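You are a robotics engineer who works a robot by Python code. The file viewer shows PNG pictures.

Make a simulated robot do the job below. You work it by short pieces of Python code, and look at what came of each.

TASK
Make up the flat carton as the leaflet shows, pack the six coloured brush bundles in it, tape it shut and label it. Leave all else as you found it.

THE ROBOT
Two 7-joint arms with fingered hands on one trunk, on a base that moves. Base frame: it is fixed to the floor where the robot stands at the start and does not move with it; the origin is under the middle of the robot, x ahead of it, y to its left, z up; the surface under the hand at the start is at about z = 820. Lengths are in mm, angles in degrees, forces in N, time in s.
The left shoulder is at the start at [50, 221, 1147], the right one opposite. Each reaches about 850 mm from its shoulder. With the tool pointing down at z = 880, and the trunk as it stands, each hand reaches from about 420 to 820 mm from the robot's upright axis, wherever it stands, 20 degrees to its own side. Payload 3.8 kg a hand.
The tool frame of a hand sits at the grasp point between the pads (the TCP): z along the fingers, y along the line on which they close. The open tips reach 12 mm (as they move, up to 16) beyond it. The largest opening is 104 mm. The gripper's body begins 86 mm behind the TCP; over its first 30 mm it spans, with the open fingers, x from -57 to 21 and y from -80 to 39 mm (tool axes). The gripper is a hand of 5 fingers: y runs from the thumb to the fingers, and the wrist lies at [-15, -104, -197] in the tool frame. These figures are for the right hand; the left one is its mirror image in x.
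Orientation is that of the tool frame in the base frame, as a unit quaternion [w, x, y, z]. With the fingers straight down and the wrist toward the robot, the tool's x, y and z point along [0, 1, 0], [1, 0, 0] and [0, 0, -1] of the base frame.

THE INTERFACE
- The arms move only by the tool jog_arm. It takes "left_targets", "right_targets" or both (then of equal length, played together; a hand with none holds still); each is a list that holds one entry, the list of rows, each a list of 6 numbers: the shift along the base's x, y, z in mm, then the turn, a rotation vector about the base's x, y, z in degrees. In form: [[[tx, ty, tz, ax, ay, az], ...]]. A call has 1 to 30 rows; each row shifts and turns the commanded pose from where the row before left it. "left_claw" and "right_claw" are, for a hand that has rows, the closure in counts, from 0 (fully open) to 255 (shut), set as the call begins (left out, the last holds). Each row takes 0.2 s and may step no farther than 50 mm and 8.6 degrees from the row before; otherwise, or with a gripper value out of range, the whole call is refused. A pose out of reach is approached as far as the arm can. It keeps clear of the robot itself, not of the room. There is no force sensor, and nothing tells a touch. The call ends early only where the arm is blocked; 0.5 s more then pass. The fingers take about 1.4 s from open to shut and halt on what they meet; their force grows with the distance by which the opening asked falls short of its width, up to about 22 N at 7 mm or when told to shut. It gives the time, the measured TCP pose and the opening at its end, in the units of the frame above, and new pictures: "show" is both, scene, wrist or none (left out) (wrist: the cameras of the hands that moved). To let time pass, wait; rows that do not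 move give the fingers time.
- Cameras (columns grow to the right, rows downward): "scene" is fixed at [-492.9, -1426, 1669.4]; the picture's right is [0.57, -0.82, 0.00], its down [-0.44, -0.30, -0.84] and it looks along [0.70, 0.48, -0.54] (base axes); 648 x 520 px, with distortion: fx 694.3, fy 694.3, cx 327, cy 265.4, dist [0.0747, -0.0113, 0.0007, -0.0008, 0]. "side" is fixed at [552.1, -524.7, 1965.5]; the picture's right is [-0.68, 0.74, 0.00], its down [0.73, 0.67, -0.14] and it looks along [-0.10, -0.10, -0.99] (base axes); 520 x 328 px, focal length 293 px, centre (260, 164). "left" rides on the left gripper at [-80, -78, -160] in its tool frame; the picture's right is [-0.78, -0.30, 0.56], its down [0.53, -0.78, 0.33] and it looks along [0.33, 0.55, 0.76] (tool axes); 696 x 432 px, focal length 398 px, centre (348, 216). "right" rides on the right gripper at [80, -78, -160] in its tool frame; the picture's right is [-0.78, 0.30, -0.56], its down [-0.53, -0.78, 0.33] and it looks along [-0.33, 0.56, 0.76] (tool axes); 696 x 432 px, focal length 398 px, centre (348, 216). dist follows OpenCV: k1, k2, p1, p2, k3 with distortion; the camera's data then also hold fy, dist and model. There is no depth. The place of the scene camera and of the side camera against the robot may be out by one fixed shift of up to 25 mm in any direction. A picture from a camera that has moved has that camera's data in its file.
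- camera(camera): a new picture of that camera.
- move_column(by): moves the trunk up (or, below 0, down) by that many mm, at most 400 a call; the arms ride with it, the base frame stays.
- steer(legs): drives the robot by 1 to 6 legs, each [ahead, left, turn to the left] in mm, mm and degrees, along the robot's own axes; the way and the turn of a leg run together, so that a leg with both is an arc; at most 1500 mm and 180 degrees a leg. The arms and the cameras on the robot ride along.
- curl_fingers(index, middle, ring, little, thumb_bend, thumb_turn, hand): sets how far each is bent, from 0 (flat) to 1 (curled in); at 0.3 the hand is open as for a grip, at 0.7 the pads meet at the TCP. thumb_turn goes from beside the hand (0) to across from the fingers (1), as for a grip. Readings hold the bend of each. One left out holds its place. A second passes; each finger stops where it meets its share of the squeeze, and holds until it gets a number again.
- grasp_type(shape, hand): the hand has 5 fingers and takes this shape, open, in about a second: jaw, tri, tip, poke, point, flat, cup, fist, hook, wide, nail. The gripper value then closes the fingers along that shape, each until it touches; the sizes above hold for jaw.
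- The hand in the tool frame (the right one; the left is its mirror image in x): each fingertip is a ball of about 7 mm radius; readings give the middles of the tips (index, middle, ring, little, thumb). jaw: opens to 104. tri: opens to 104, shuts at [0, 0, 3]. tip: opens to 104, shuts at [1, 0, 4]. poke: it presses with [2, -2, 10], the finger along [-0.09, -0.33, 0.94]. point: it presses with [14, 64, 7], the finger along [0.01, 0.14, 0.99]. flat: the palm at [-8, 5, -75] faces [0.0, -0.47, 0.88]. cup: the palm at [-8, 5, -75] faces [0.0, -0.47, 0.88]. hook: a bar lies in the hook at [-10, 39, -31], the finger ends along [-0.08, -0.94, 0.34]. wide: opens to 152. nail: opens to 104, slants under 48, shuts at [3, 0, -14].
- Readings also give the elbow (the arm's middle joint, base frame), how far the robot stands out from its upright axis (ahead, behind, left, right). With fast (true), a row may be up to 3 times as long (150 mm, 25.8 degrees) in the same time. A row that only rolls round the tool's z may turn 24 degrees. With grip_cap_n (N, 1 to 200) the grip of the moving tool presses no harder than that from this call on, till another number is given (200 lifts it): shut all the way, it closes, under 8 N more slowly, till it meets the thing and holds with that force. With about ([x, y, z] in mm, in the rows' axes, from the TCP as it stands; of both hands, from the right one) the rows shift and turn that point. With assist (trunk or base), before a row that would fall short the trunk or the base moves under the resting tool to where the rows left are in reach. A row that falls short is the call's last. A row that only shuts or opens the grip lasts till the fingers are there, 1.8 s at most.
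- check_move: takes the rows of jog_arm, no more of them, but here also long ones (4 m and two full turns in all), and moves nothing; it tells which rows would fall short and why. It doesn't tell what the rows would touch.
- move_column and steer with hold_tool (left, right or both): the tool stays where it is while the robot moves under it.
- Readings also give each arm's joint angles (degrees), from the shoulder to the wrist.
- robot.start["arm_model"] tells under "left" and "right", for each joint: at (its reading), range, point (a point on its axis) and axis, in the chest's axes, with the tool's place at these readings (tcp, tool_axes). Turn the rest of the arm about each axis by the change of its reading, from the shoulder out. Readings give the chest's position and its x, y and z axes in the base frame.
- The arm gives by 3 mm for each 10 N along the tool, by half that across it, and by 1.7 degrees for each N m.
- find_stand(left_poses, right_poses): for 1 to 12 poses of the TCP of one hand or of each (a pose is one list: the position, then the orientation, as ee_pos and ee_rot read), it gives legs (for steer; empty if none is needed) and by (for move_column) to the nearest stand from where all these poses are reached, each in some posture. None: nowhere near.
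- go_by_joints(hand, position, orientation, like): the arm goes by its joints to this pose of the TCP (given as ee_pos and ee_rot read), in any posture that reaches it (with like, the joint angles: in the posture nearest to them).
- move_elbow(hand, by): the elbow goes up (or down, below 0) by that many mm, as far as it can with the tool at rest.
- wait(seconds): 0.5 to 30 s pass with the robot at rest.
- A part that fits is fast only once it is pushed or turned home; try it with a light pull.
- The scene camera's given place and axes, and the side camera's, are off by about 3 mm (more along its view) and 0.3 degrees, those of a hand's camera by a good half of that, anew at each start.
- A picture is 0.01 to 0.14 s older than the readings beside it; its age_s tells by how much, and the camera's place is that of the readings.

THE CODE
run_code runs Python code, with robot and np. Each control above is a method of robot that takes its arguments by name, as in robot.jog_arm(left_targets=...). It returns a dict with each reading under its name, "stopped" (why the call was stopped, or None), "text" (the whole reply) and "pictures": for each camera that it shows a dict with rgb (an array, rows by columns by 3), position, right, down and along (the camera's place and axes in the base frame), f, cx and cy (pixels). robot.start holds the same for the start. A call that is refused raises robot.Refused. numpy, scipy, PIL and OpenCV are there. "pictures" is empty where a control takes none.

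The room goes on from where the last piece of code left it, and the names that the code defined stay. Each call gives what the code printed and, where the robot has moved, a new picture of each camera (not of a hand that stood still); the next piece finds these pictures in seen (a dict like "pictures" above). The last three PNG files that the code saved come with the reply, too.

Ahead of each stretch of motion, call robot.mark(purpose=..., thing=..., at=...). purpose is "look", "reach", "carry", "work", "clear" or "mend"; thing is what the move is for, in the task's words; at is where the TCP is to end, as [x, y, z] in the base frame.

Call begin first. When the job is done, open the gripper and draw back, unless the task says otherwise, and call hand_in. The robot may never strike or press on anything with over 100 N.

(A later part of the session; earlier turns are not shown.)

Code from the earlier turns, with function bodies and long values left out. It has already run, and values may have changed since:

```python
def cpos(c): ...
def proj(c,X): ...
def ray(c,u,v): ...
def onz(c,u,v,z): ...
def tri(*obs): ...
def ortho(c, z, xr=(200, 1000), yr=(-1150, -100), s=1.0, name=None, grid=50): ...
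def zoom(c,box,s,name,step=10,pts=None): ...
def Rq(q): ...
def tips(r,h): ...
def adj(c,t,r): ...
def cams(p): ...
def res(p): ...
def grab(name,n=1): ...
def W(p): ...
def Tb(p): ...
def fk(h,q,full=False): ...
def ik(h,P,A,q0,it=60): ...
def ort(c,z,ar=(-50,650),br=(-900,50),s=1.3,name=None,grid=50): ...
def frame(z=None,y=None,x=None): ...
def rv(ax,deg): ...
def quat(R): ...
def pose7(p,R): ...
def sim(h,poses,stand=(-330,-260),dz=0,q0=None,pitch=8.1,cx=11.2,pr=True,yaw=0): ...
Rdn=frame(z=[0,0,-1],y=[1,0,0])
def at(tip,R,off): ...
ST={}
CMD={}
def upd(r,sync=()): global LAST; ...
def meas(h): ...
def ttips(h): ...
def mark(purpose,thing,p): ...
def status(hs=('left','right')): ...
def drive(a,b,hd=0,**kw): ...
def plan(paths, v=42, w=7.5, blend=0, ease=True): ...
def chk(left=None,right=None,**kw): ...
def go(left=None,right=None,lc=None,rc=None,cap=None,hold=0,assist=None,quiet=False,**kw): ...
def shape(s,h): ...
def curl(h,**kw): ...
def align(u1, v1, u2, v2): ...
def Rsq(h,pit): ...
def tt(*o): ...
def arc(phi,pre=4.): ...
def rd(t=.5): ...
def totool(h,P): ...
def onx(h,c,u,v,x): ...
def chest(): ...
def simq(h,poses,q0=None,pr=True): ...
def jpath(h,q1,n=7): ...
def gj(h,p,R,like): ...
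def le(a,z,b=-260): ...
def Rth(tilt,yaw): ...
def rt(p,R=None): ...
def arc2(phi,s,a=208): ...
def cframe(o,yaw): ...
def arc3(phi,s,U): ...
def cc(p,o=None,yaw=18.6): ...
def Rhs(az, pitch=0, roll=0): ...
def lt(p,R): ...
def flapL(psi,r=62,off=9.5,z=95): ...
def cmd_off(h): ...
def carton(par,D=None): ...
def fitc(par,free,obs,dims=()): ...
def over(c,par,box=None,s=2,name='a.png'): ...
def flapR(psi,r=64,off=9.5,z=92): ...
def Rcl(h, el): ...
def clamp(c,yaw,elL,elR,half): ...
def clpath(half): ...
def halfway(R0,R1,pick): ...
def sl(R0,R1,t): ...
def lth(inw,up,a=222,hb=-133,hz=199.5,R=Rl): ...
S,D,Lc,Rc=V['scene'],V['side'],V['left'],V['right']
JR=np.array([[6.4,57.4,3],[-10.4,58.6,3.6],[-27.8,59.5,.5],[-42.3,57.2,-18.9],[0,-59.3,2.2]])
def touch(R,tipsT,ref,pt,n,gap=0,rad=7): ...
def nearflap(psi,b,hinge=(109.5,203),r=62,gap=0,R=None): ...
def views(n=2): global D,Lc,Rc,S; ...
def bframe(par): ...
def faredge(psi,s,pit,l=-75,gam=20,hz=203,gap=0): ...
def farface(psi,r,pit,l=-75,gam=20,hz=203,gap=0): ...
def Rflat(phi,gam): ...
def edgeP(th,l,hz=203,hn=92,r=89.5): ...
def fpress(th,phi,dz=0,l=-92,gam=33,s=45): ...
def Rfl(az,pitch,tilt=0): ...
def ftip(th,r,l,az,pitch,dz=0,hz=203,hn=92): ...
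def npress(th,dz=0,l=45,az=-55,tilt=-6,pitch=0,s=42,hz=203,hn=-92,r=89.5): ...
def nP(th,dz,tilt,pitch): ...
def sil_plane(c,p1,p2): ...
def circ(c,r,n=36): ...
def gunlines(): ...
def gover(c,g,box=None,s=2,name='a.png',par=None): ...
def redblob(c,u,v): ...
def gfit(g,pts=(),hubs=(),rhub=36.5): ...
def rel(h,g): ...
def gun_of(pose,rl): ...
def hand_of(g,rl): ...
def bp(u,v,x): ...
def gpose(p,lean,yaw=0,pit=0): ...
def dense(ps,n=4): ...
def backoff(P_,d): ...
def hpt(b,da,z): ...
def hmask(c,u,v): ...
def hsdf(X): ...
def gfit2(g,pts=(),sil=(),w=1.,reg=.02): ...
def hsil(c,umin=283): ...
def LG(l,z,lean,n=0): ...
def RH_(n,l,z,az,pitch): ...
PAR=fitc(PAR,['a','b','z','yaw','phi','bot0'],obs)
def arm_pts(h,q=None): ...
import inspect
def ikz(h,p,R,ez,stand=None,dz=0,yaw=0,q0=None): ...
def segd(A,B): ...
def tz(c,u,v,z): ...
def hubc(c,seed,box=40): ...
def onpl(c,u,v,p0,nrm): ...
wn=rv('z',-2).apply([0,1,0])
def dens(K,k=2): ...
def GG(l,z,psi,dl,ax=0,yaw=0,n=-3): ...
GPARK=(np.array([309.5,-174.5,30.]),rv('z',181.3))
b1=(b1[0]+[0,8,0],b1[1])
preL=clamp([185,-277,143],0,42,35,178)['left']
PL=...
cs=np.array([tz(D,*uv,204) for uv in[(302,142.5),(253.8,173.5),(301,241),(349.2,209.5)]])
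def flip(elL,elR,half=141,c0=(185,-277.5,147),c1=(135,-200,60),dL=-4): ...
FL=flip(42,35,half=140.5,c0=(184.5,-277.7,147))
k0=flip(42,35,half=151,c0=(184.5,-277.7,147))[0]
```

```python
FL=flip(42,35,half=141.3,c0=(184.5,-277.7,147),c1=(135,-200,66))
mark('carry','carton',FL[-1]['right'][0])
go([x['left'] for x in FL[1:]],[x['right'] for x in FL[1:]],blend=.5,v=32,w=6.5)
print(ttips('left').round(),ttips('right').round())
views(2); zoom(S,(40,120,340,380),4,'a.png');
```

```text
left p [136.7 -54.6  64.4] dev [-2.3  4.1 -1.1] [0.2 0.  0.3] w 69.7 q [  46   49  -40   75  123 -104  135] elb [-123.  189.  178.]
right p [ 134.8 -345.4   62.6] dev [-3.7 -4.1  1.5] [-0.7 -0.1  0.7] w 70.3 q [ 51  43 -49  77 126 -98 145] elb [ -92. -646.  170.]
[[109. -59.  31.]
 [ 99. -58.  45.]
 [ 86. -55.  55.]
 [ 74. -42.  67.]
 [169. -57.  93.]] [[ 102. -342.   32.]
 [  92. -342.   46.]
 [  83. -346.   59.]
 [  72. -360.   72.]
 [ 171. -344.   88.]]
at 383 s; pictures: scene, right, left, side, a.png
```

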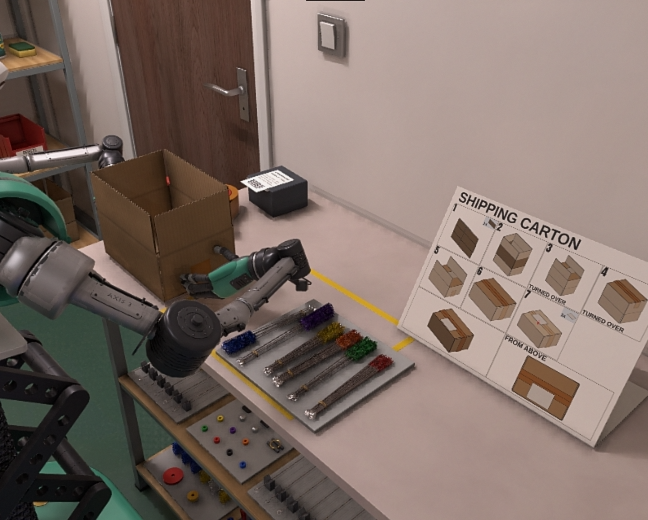

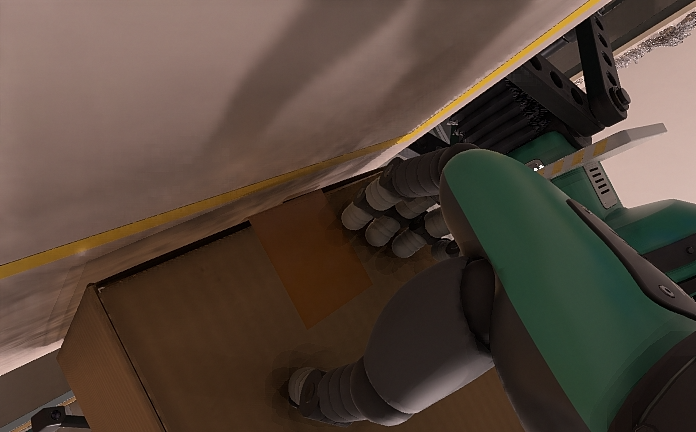

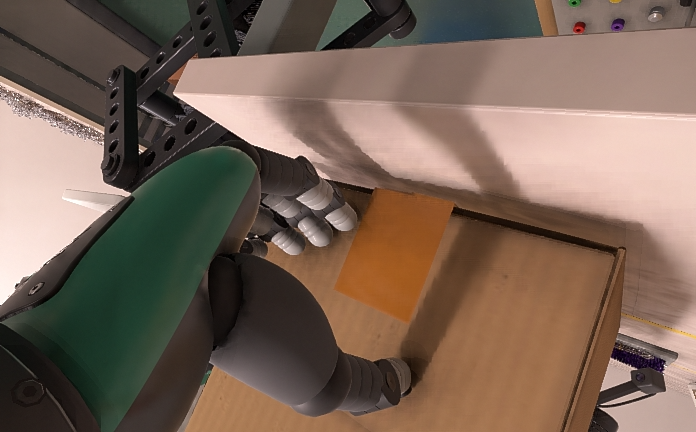

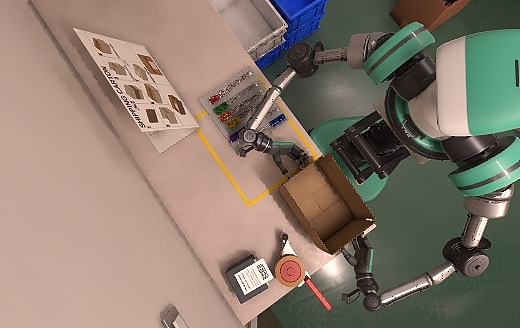

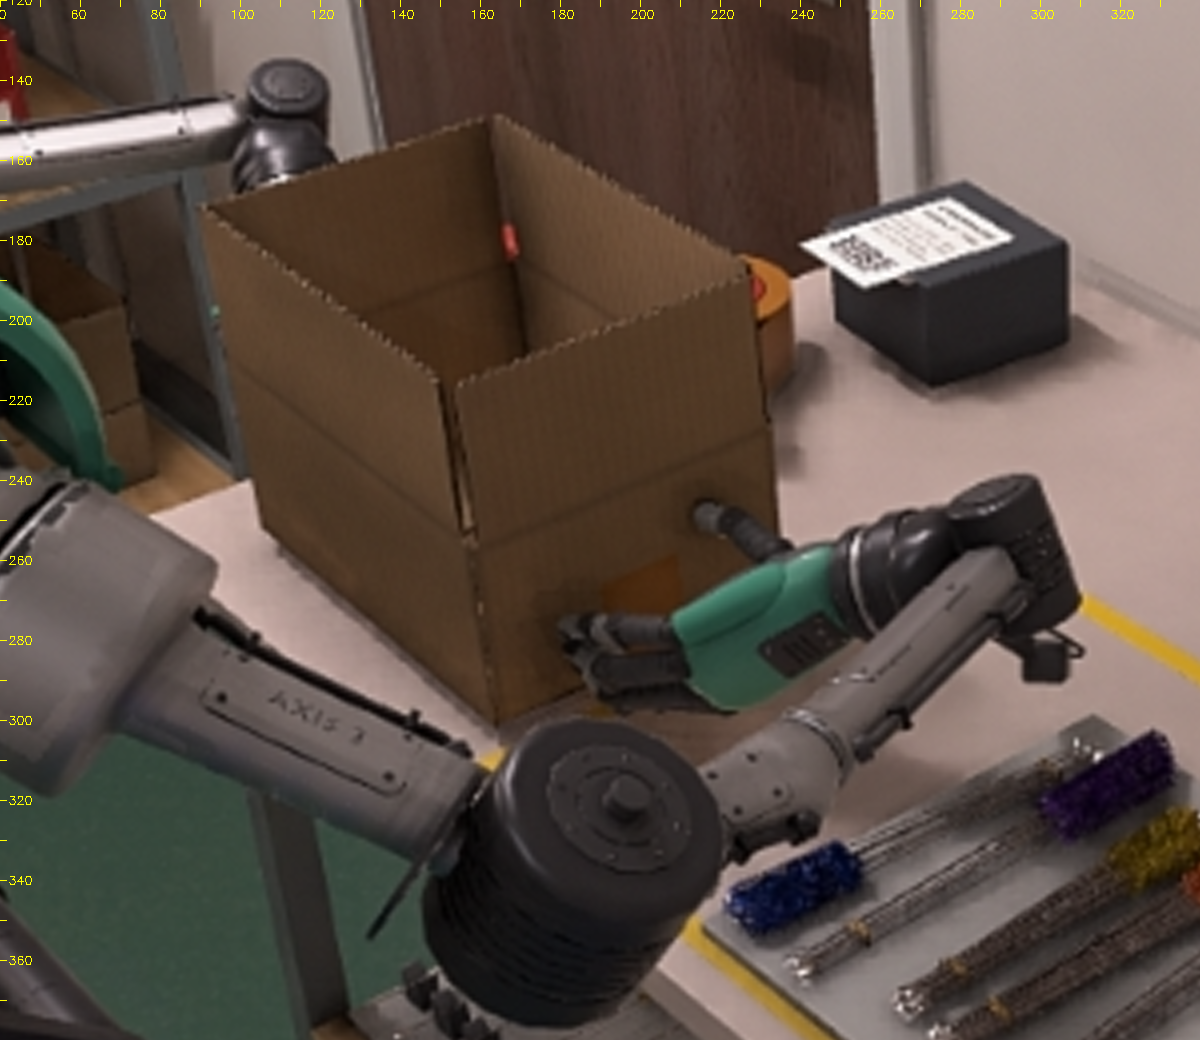

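```python
k=flip(42,35,half=141.3,c0=(184.5,-277.7,147),c1=(135,-200,57))[-1]
go([k['left']],[k['right']],v=7,quiet=True)
mark('clear','carton',k['right'][0]+[0,-25,10])
go([(k['left'][0]+[0,9,0],k['left'][1]),(k['left'][0]+[0,28,14],k['left'][1])],[(k['right'][0]+[0,-9,0],k['right'][1]),(k['right'][0]+[0,-28,14],k['right'][1])],v=12)
views(6)
ort(D,20,(0,310),(-830,-500),3.4,'a.png',grid=50); ort(S,20,(0,310),(-830,-500),3.4,'b.png',grid=50); zoom(D,(270,140,390,270),8,'c.png')
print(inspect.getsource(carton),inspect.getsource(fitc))
```

```text
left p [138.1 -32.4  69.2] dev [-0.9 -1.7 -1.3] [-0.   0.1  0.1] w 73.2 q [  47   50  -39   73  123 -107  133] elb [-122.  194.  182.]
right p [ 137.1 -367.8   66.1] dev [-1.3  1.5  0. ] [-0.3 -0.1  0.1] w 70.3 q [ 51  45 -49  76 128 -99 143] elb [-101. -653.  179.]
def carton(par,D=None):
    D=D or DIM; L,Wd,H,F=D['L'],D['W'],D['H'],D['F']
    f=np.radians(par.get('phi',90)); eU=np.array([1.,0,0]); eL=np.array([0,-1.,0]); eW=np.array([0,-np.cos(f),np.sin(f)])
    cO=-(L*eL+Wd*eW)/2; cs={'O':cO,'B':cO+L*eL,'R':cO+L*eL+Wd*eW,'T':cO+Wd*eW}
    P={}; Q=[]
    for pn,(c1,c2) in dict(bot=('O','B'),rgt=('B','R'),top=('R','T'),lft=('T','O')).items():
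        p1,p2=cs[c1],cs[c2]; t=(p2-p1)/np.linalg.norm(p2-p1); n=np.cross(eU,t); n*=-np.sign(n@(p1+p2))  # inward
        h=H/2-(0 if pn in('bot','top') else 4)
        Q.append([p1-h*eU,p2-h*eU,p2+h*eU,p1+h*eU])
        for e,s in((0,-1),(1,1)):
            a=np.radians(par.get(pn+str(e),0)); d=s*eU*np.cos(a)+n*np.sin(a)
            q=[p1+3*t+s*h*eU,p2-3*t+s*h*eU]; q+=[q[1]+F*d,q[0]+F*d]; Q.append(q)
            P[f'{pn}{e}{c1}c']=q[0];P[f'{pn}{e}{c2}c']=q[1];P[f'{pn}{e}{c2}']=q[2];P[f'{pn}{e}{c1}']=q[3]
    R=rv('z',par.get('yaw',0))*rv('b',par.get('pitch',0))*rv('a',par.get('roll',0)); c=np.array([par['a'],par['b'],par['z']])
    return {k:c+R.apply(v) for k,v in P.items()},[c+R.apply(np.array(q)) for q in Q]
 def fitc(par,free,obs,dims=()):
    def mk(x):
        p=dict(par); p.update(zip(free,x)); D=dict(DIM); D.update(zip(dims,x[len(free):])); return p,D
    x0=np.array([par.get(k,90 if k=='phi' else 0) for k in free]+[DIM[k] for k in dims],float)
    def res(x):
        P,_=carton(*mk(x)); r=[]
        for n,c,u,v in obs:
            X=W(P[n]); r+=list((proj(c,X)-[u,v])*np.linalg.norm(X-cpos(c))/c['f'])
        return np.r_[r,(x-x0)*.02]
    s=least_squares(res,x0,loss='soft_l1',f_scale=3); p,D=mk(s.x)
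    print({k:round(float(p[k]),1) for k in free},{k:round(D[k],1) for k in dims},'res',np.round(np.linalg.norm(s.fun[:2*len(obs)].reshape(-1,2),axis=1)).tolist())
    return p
at 385 s; pictures: scene, right, left, side, a.png, b.png, c.png
```

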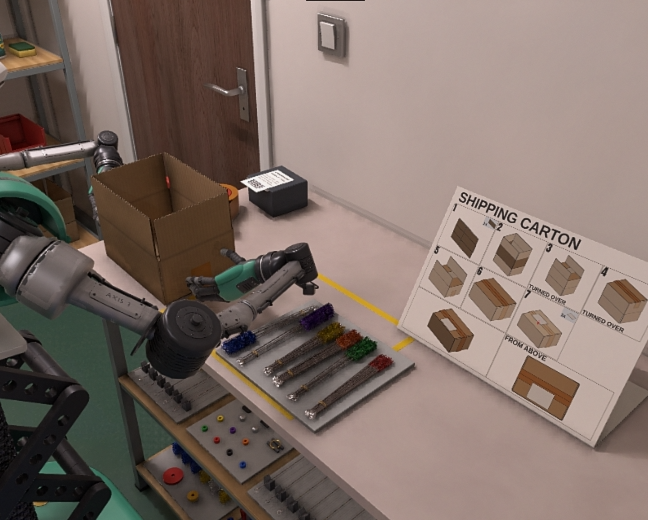

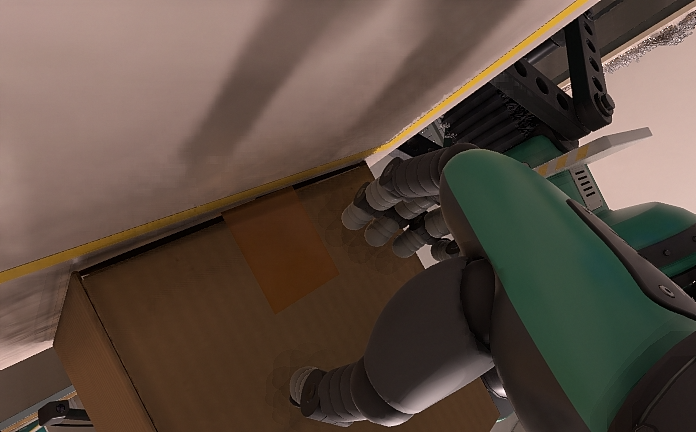

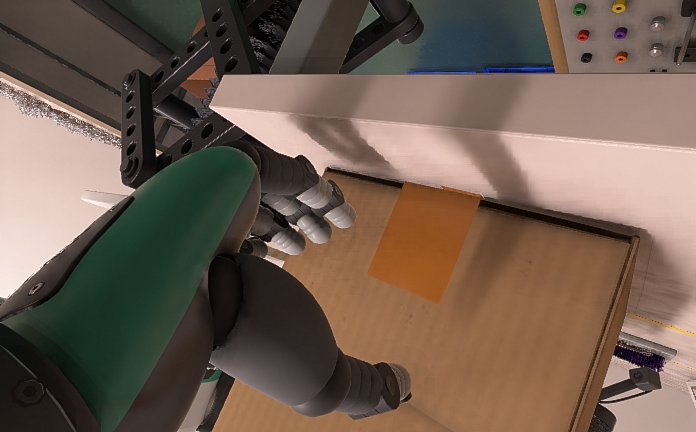

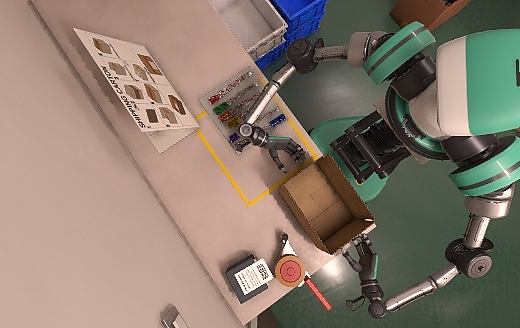

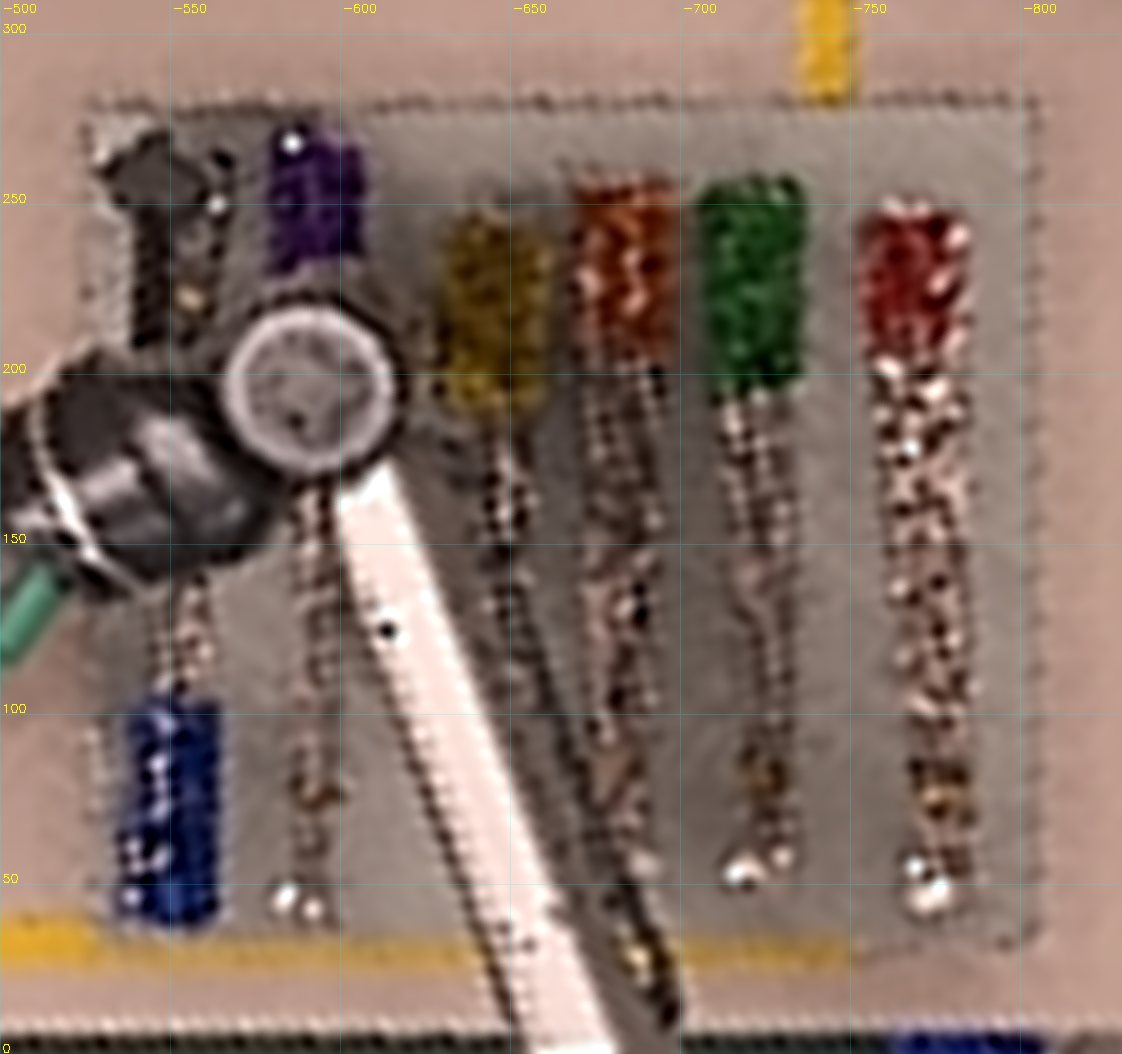

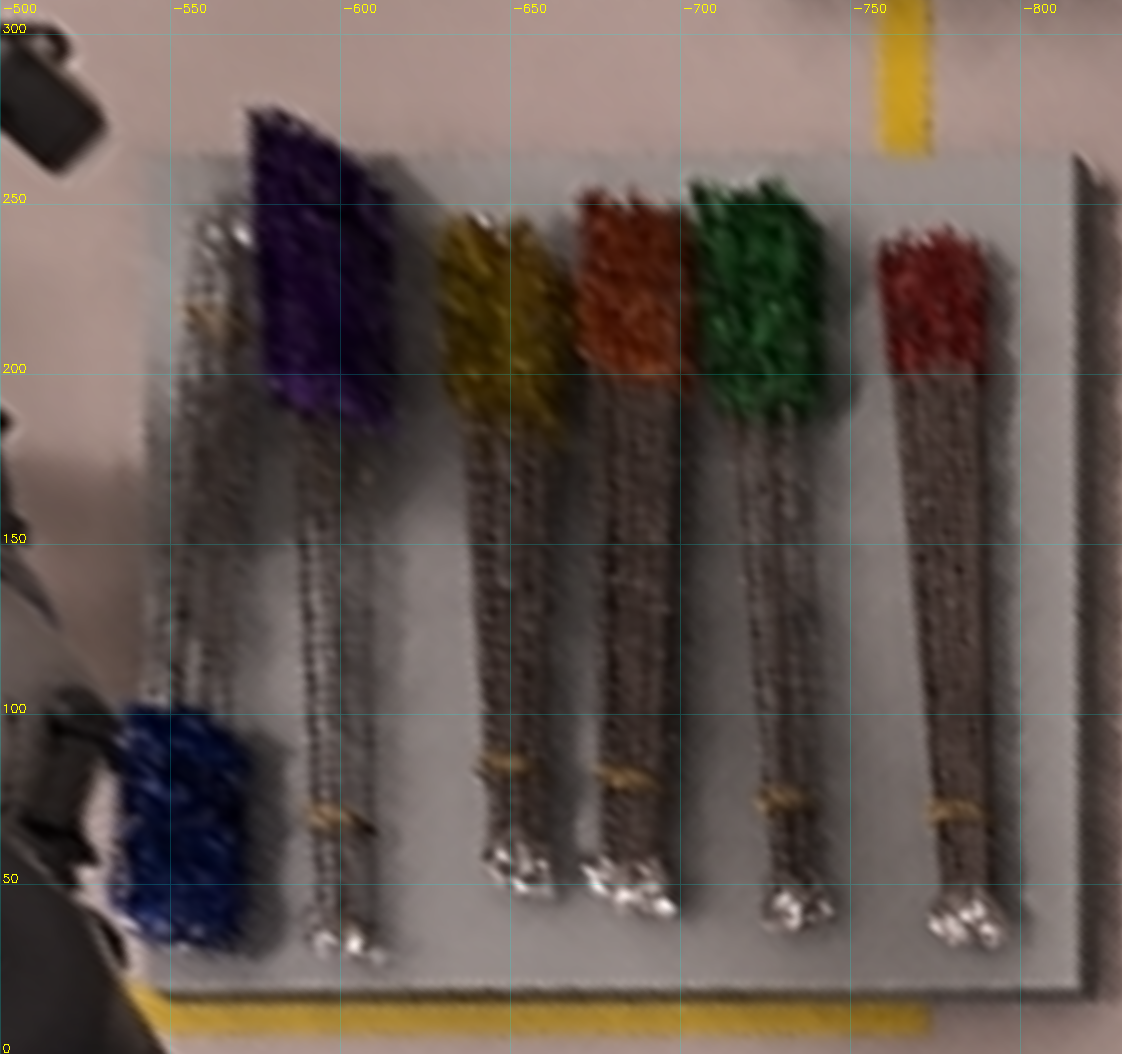

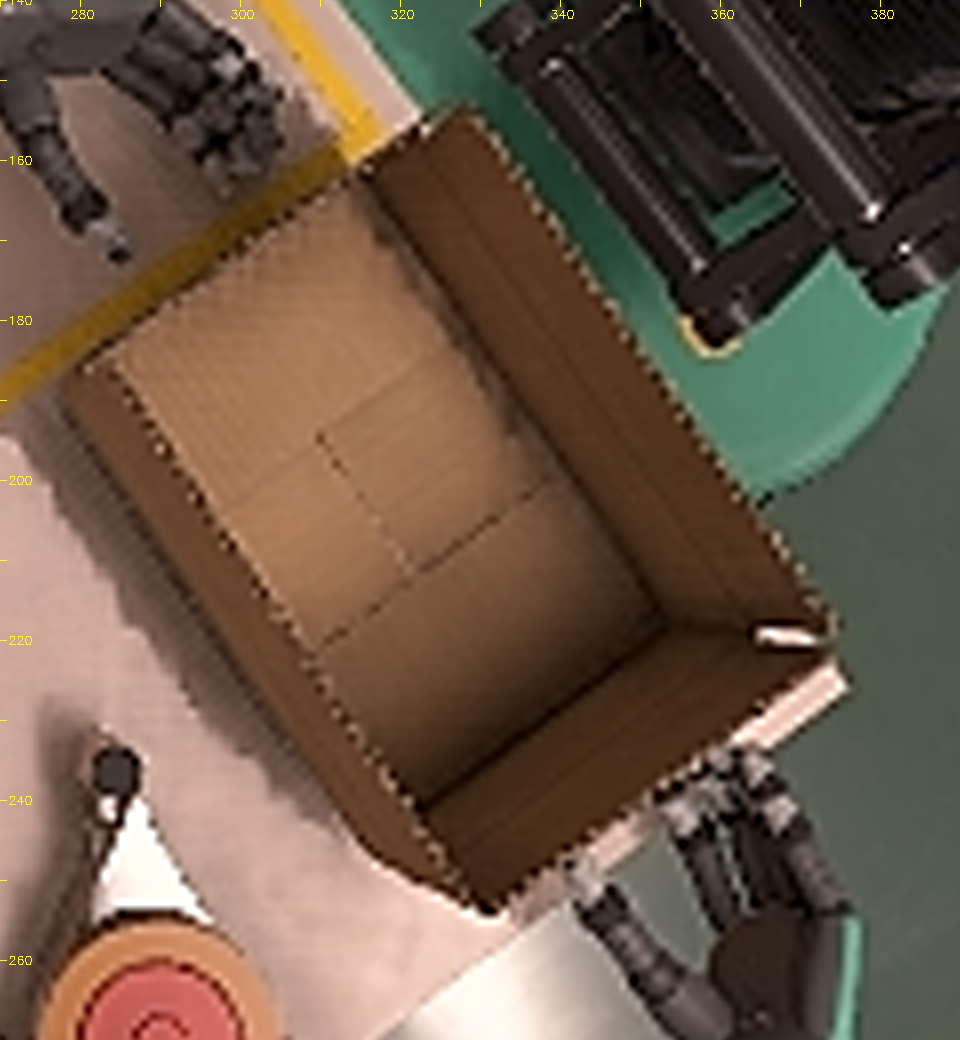

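```python
cs=np.array([tz(D,*uv,205) for uv in[(327.5,152.5),(281.5,186),(331.5,254.5),(374.5,220)]]); print(cs.round(1),cs.mean(0))
for o in[((S,152.5,216.5),(D,327.5,152.5)),((S,227.5,187.5),(D,281.5,186)),((S,164,152),(D,331.5,254.5)),((S,91,174.5),(D,374.5,220))]: tt(*o)
RPK=rv('z',-90)*Rdn
def Rpl(tau,yaw=0): return rv('z',yaw)*rv('b',tau)*Rdn
print(Rpl(15).apply([-15,-104,-197]))
A0=(np.array([143,-771,95.]),RPK)
PR=[(np.array([140,-420,120.]),sl(CMD['right'][1],RPK,.2)),(np.array([143,-600,135.]),sl(CMD['right'][1],RPK,.75)),A0]
rows,poses=plan({'right':PR},blend=1)
for p,R in poses['right'][::2]: print((p+R.apply(np.vstack([JR[[0,3,4]],[80,-78,-160],[-15,-104,-197]]))).round().tolist())
cyc=[(A0[0]-[0,0,73],RPK),(np.array([140,-650,200.]),Rpl(4,-70)),(np.array([135,-400,255.]),Rpl(10,-25)),(np.array([135,-200,250.]),Rpl(15)),(np.array([135,-200,25.]),Rpl(15))]
_=simq('right',dense([CMD['right']]+PR+cyc,2))
chk(right=PR,blend=1); chk(right=PR+cyc)
```

```text
[[  41.  -329.9  205. ]
 [ 226.6 -327.2  205. ]
 [ 223.2  -66.2  205. ]
 [  49.3  -72.6  205. ]] [ 135. -199.  205.]
[  42.6 -330.4  207.7] [1.0, 1.0]
[ 225.  -325.9  207.5] [2.2, 2.2]
[226.3 -68.5 204.6] [3.8, 3.8]
[ 49.4 -72.5 203.9] [0.4, 0.4]
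[-49.5 -15.  217.2]
[[96.0, -378.0, 36.0], [68.0, -399.0, 77.0], [186.0, -373.0, 111.0], [253.0, -536.0, 66.0], [218.0, -569.0, 159.0]]
[[102.0, -427.0, 69.0], [72.0, -443.0, 110.0], [182.0, -397.0, 149.0], [269.0, -557.0, 145.0], [227.0, -575.0, 240.0]]
[[110.0, -483.0, 81.0], [76.0, -494.0, 121.0], [177.0, -429.0, 160.0], [278.0, -576.0, 197.0], [227.0, -580.0, 290.0]]
[[118.0, -540.0, 88.0], [81.0, -547.0, 126.0], [170.0, -465.0, 160.0], [279.0, -588.0, 236.0], [219.0, -580.0, 322.0]]
[[127.0, -596.0, 98.0], [87.0, -599.0, 133.0], [163.0, -502.0, 158.0], [274.0, -595.0, 268.0], [204.0, -577.0, 344.0]]
[[136.0, -652.0, 108.0], [92.0, -653.0, 139.0], [156.0, -545.0, 151.0], [262.0, -603.0, 287.0], [182.0, -579.0, 351.0]]
[[142.0, -729.0, 103.0], [96.0, -728.0, 130.0], [150.0, -615.0, 128.0], [246.0, -638.0, 280.0], [159.0, -612.0, 332.0]]
[[148.0, -809.0, 94.0], [100.0, -808.0, 117.0], [144.0, -692.0, 100.0], [228.0, -682.0, 261.0], [134.0, -655.0, 301.0]]
r [ 139. -395.   93.] q [ 70  53 -70  79 133 -98 140] err 0 0 elb [ -85. -678.  243.] wr [ 224. -573.  198.]
r [ 140. -420.  120.] q [  84   56  -82   81  132 -100  140] err 0 0 elb [ -80. -686.  286.] wr [ 228. -575.  256.]
r [ 142. -510.  128.] q [ 105   59 -100   85  115 -106  132] err 0 0 elb [ -90. -697.  344.] wr [ 218. -580.  326.]
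r [ 143. -600.  135.] q [ 113   65 -105   96   90 -109  126] err 0 0 elb [-118. -714.  360.] wr [ 180. -574.  354.]
r [ 143. -686.  115.] q [ 105   73  -98   99   71 -106  116] err 0 0 elb [-153. -733.  337.] wr [ 155. -618.  328.]
r [ 143. -771.   95.] q [ 89  81 -86 100  53 -98 108] err 0 0 elb [-191. -746.  319.] wr [ 128. -667.  292.]
r [ 143. -771.   58.] q [ 80  80 -82  99  51 -94 110] err 0 0 elb [-188. -744.  308.] wr [ 128. -667.  256.]
r [ 143. -771.   22.] q [ 73  78 -80  97  49 -91 113] err 0 0 elb [-183. -742.  297.] wr [ 128. -667.  219.]
r [ 142. -710.  111.] q [  81   81  -74  110   54 -100  105] err 0 0 elb [-193. -746.  315.] wr [ 110. -617.  312.]
r [ 140. -650.  200.] q [ 103   79  -83  115   63 -108   99] err 0 0 elb [-178. -742.  340.] wr [  95. -570.  404.]
r [ 138. -525.  228.] q [ 119   68  -93  121   75 -105   95] err 0 0 elb [-136. -721.  375.] wr [  74. -475.  436.]
r [ 135. -400.  255.] q [124  52 -94 119  85 -98  89] err 0 0 elb [ -82. -674.  415.] wr [  67. -385.  467.]
r [ 135. -300.  252.] q [123  36 -93 111  89 -93  86] err 0 0 elb [ -35. -610.  435.] wr [  74. -301.  468.]
r [ 135. -200.  250.] q [121  20 -92  98  91 -89  79] err 0 0 elb [  -2. -531.  439.] wr [  85. -215.  468.]
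r [ 135. -200.  138.] q [111  20 -98 104  78 -81  85] err 0 0 elb [  14. -535.  386.] wr [  85. -215.  355.]
r [ 135. -200.   25.] q [ 92  20 -98 102  60 -80  87] err 0 0 elb [  18. -533.  295.] wr [  85. -215.  243.]
16 rows: every row is in reach
right fingertips at the last pose, as now bent (base frame): [[287.0, -966.0, 912.0], [270.0, -961.0, 912.0], [255.0, -959.0, 916.0], [238.0, -957.0, 930.0], [299.0, -878.0, 914.0]]
39 rows: every row is in reach
right fingertips at the last pose, as now bent (base frame): [[446.0, -365.0, 831.0], [441.0, -381.0, 831.0], [440.0, -397.0, 835.0], [442.0, -414.0, 848.0], [362.0, -353.0, 856.0]]
at 385 s; pictures: scene, side
```

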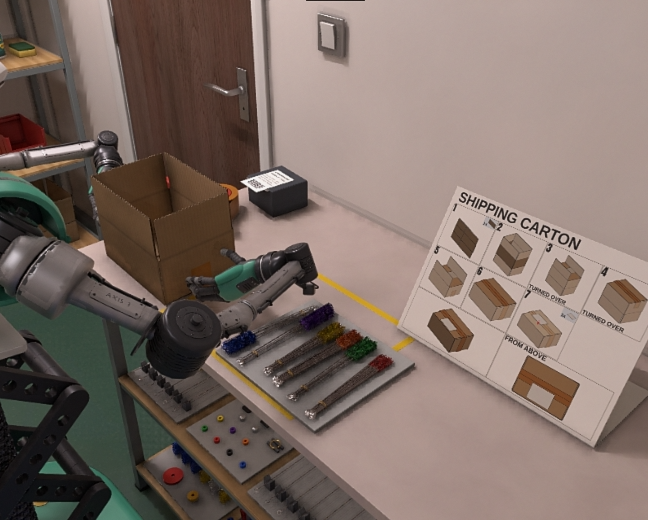

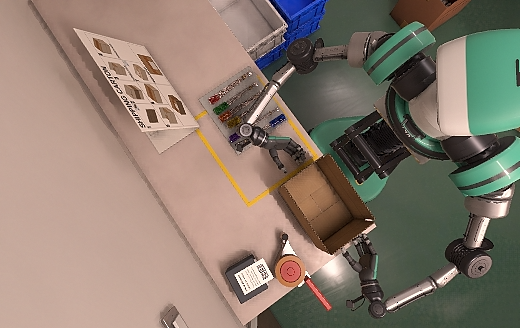

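```python
A0=(np.array([150,-771,75.]),RPK); PR[-1]=A0
mark('reach','red brush bundle',[150,-771,21])
go(right=PR,blend=1,rc=140)
views(4); print(ST['right_fingertips'])
ort(Rc,16,(0,310),(-830,-500),3.4,'a.png',grid=50); ort(D,16,(0,310),(-830,-500),3.4,'b.png',grid=50); zoom(Rc,(0,0,696,432),2,'c.png')
```

```text
right p [ 149.7 -771.4   76.4] dev [-0.3 -0.4  1.4] [0.1 0.  0.2] w 46.8 q [ 93  79 -93  98  53 -95 109] elb [-182. -745.  320.]
[[5.2, 30.1, 4.9], [-11.2, 31.1, 3.8], [-26.8, 31.1, -0.2], [-41.9, 33.6, -12.3], [-0.4, -31.3, 2.6]]
at 389 s; pictures: scene, right, side, a.png, b.png, c.png
```

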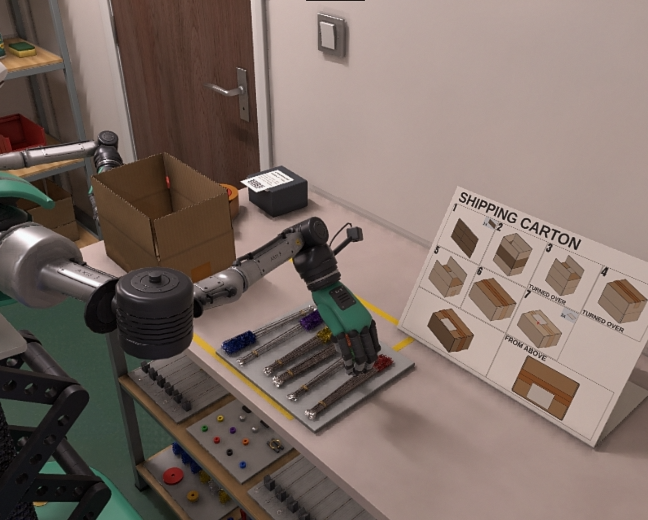

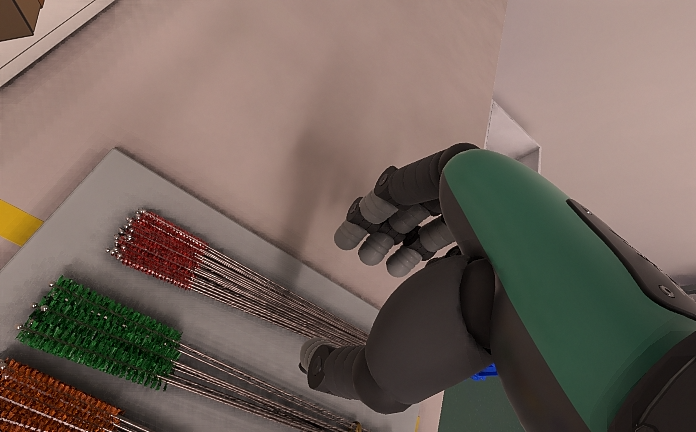

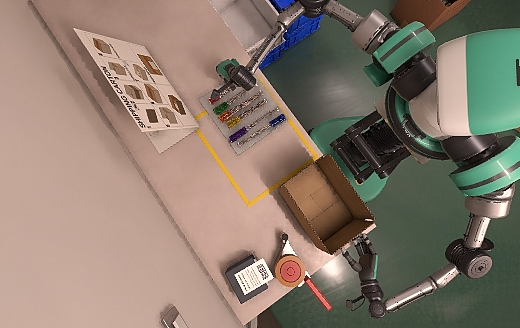

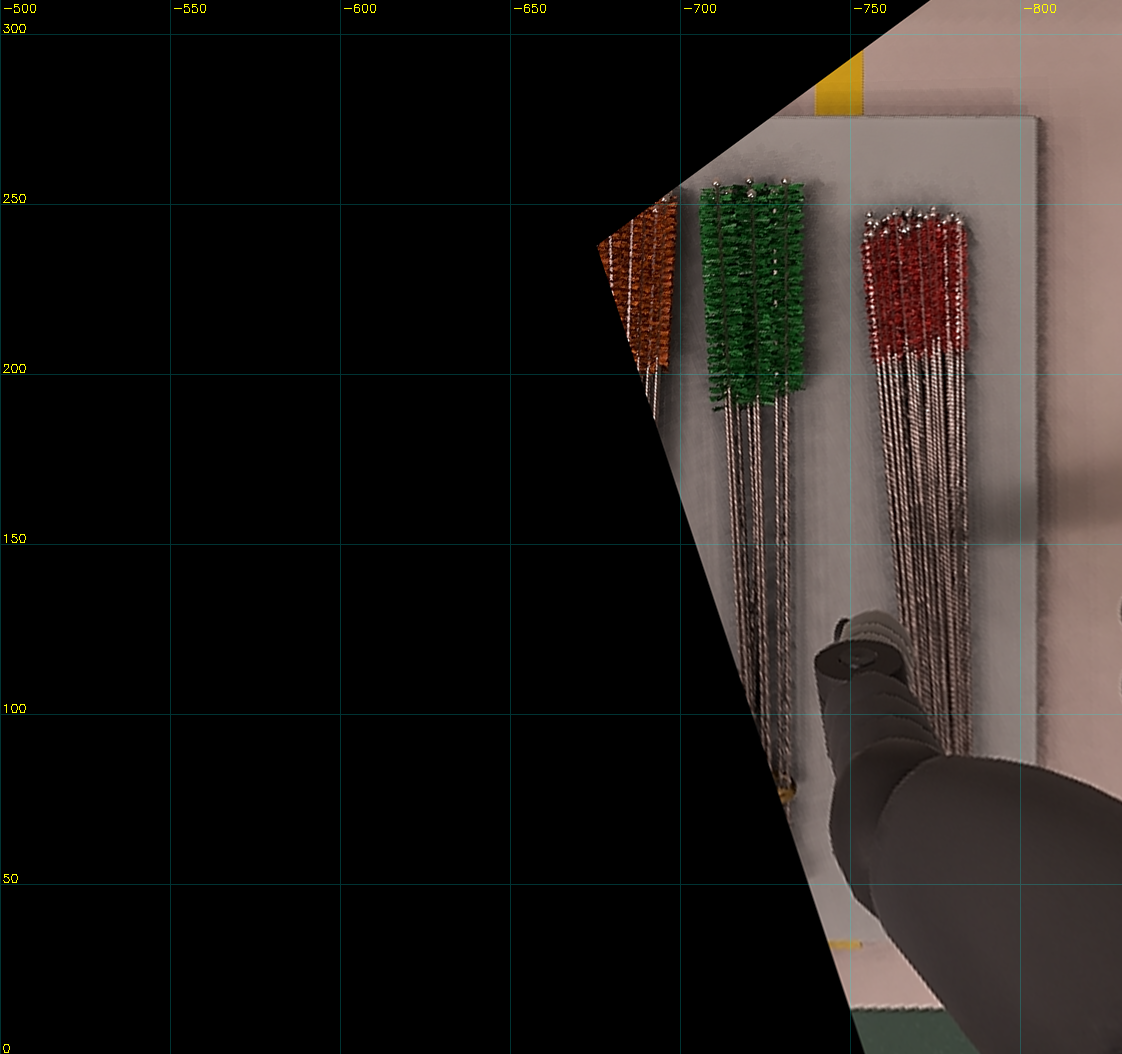

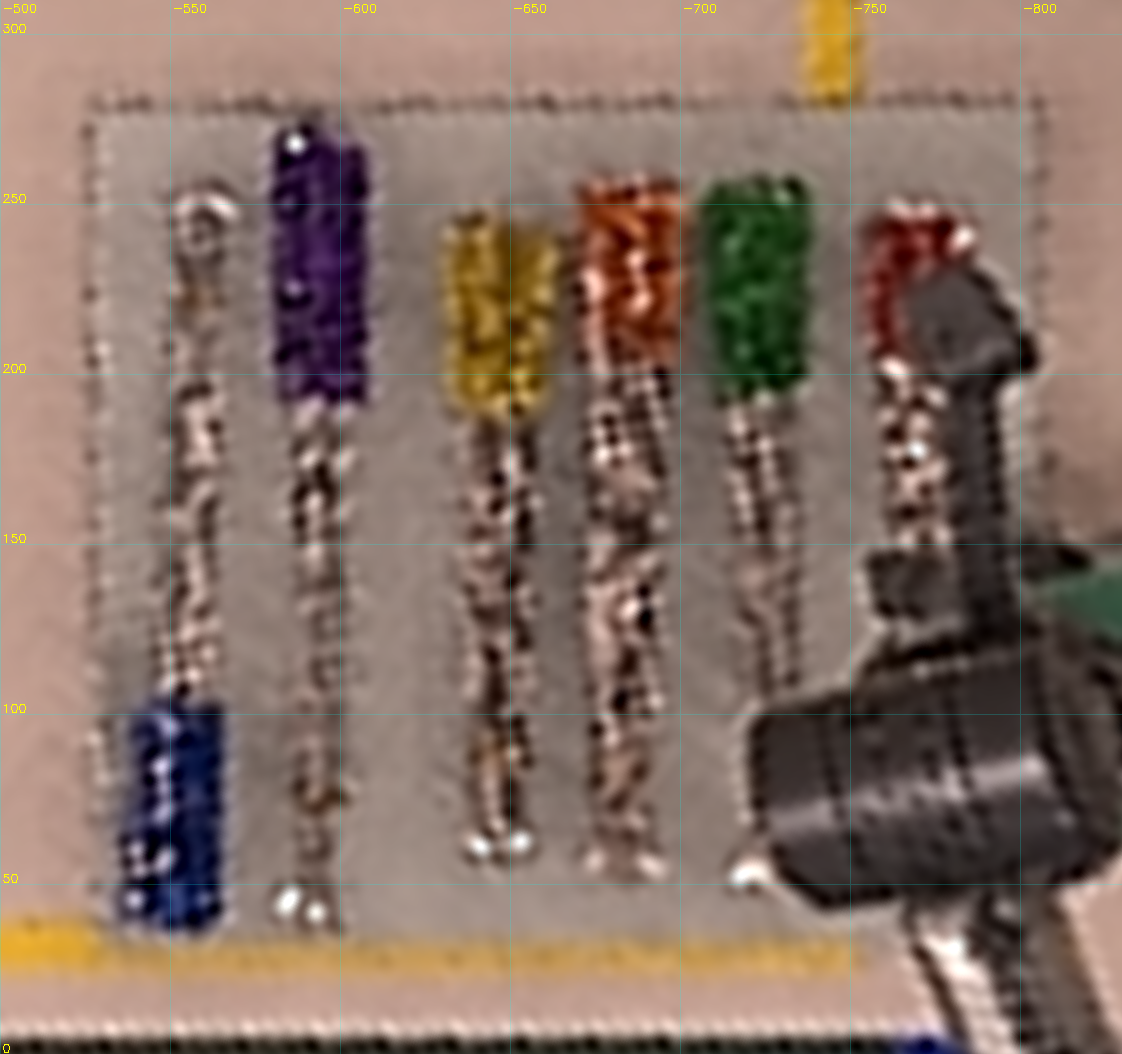

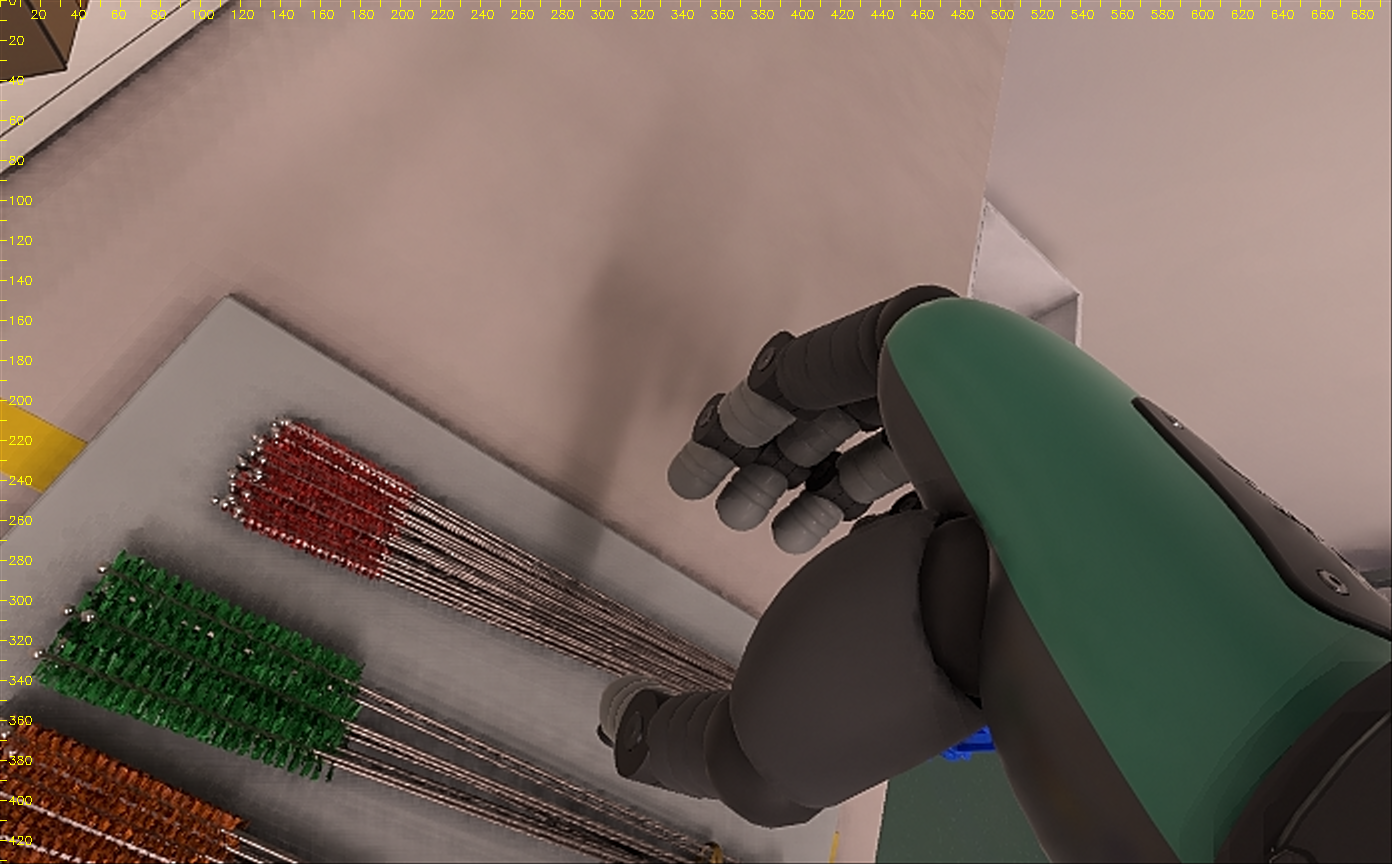

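```python
BUN=dict(red=(145,-773.3,2.6,206,22,1),green=(151,-724.5,2.5,208,17,1),orange=(153,-684,-.5,206,23,1),yellow=(151,-646,0,192,19,1),purple=(154,-593,-.5,237,14,1),blue=(144,-555,-2.6,216,16,-1))
CC=np.array([135.5,-199.3,0])
def pickpose(k,z=19,off=8):
    a,b,y,L,w,s=BUN[k]; return (np.array([a,b,z])+rv('z',y).apply([off*s,0,0]),rv('z',y)*RPK)
def carry(k,n,tau,off=8,ztop=245):
    p,R=CMD['right']; s=BUN[k][5]; e=CC+[n,off*s,ztop]
    b1=min(max(p[1]+.55*(-440-p[1]),p[1]+30),-470)
    return [(p+[0,3,45],R),(np.array([p[0]-3,b1,190]),Rpl(tau*.3,-72)),(np.array([.5*(p[0]+e[0]),-400,255]),Rpl(tau*.7,-35)),(e,Rpl(tau))]
def grab_b(k):
    P=pickpose(k); go(right=[P],v=20,quiet=True)
    go(right=[P],rc=255,cap=14,hold=2,quiet=True)
    print(k,'w',ST['right_gripper_width'],'dev',meas('right')[0]-P[0],ST['right_fingertips'])
grab_b('red')
w0=ST['right_gripper_width']
assert 10<w0<32
path=carry('red',33,3)
mark('carry','red brush bundle',CC+[33,8,24])
go(right=path,blend=1)
views(2); zoom(S,(40,40,340,330),3.6,'a.png'); zoom(D,(270,120,400,270),7,'b.png')
```

```text
red w 16.6 dev [-0.9 -2.1  5. ] [[6.3, 13.1, 4.3], [-10.3, 13.1, 3.6], [-26.7, 10.3, -0.5], [-42.9, 10.7, -12.2], [0.6, -17.1, 1.2]]
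right p [ 168.6 -189.2  249.5] dev [0.1 2.1 4.5] [ 0.1  0.  -0. ] w 0.1 q [115  18 -87 100  74 -90  82] elb [   9. -525.  415.]
at 396 s; pictures: scene, right, side, a.png, b.png
```

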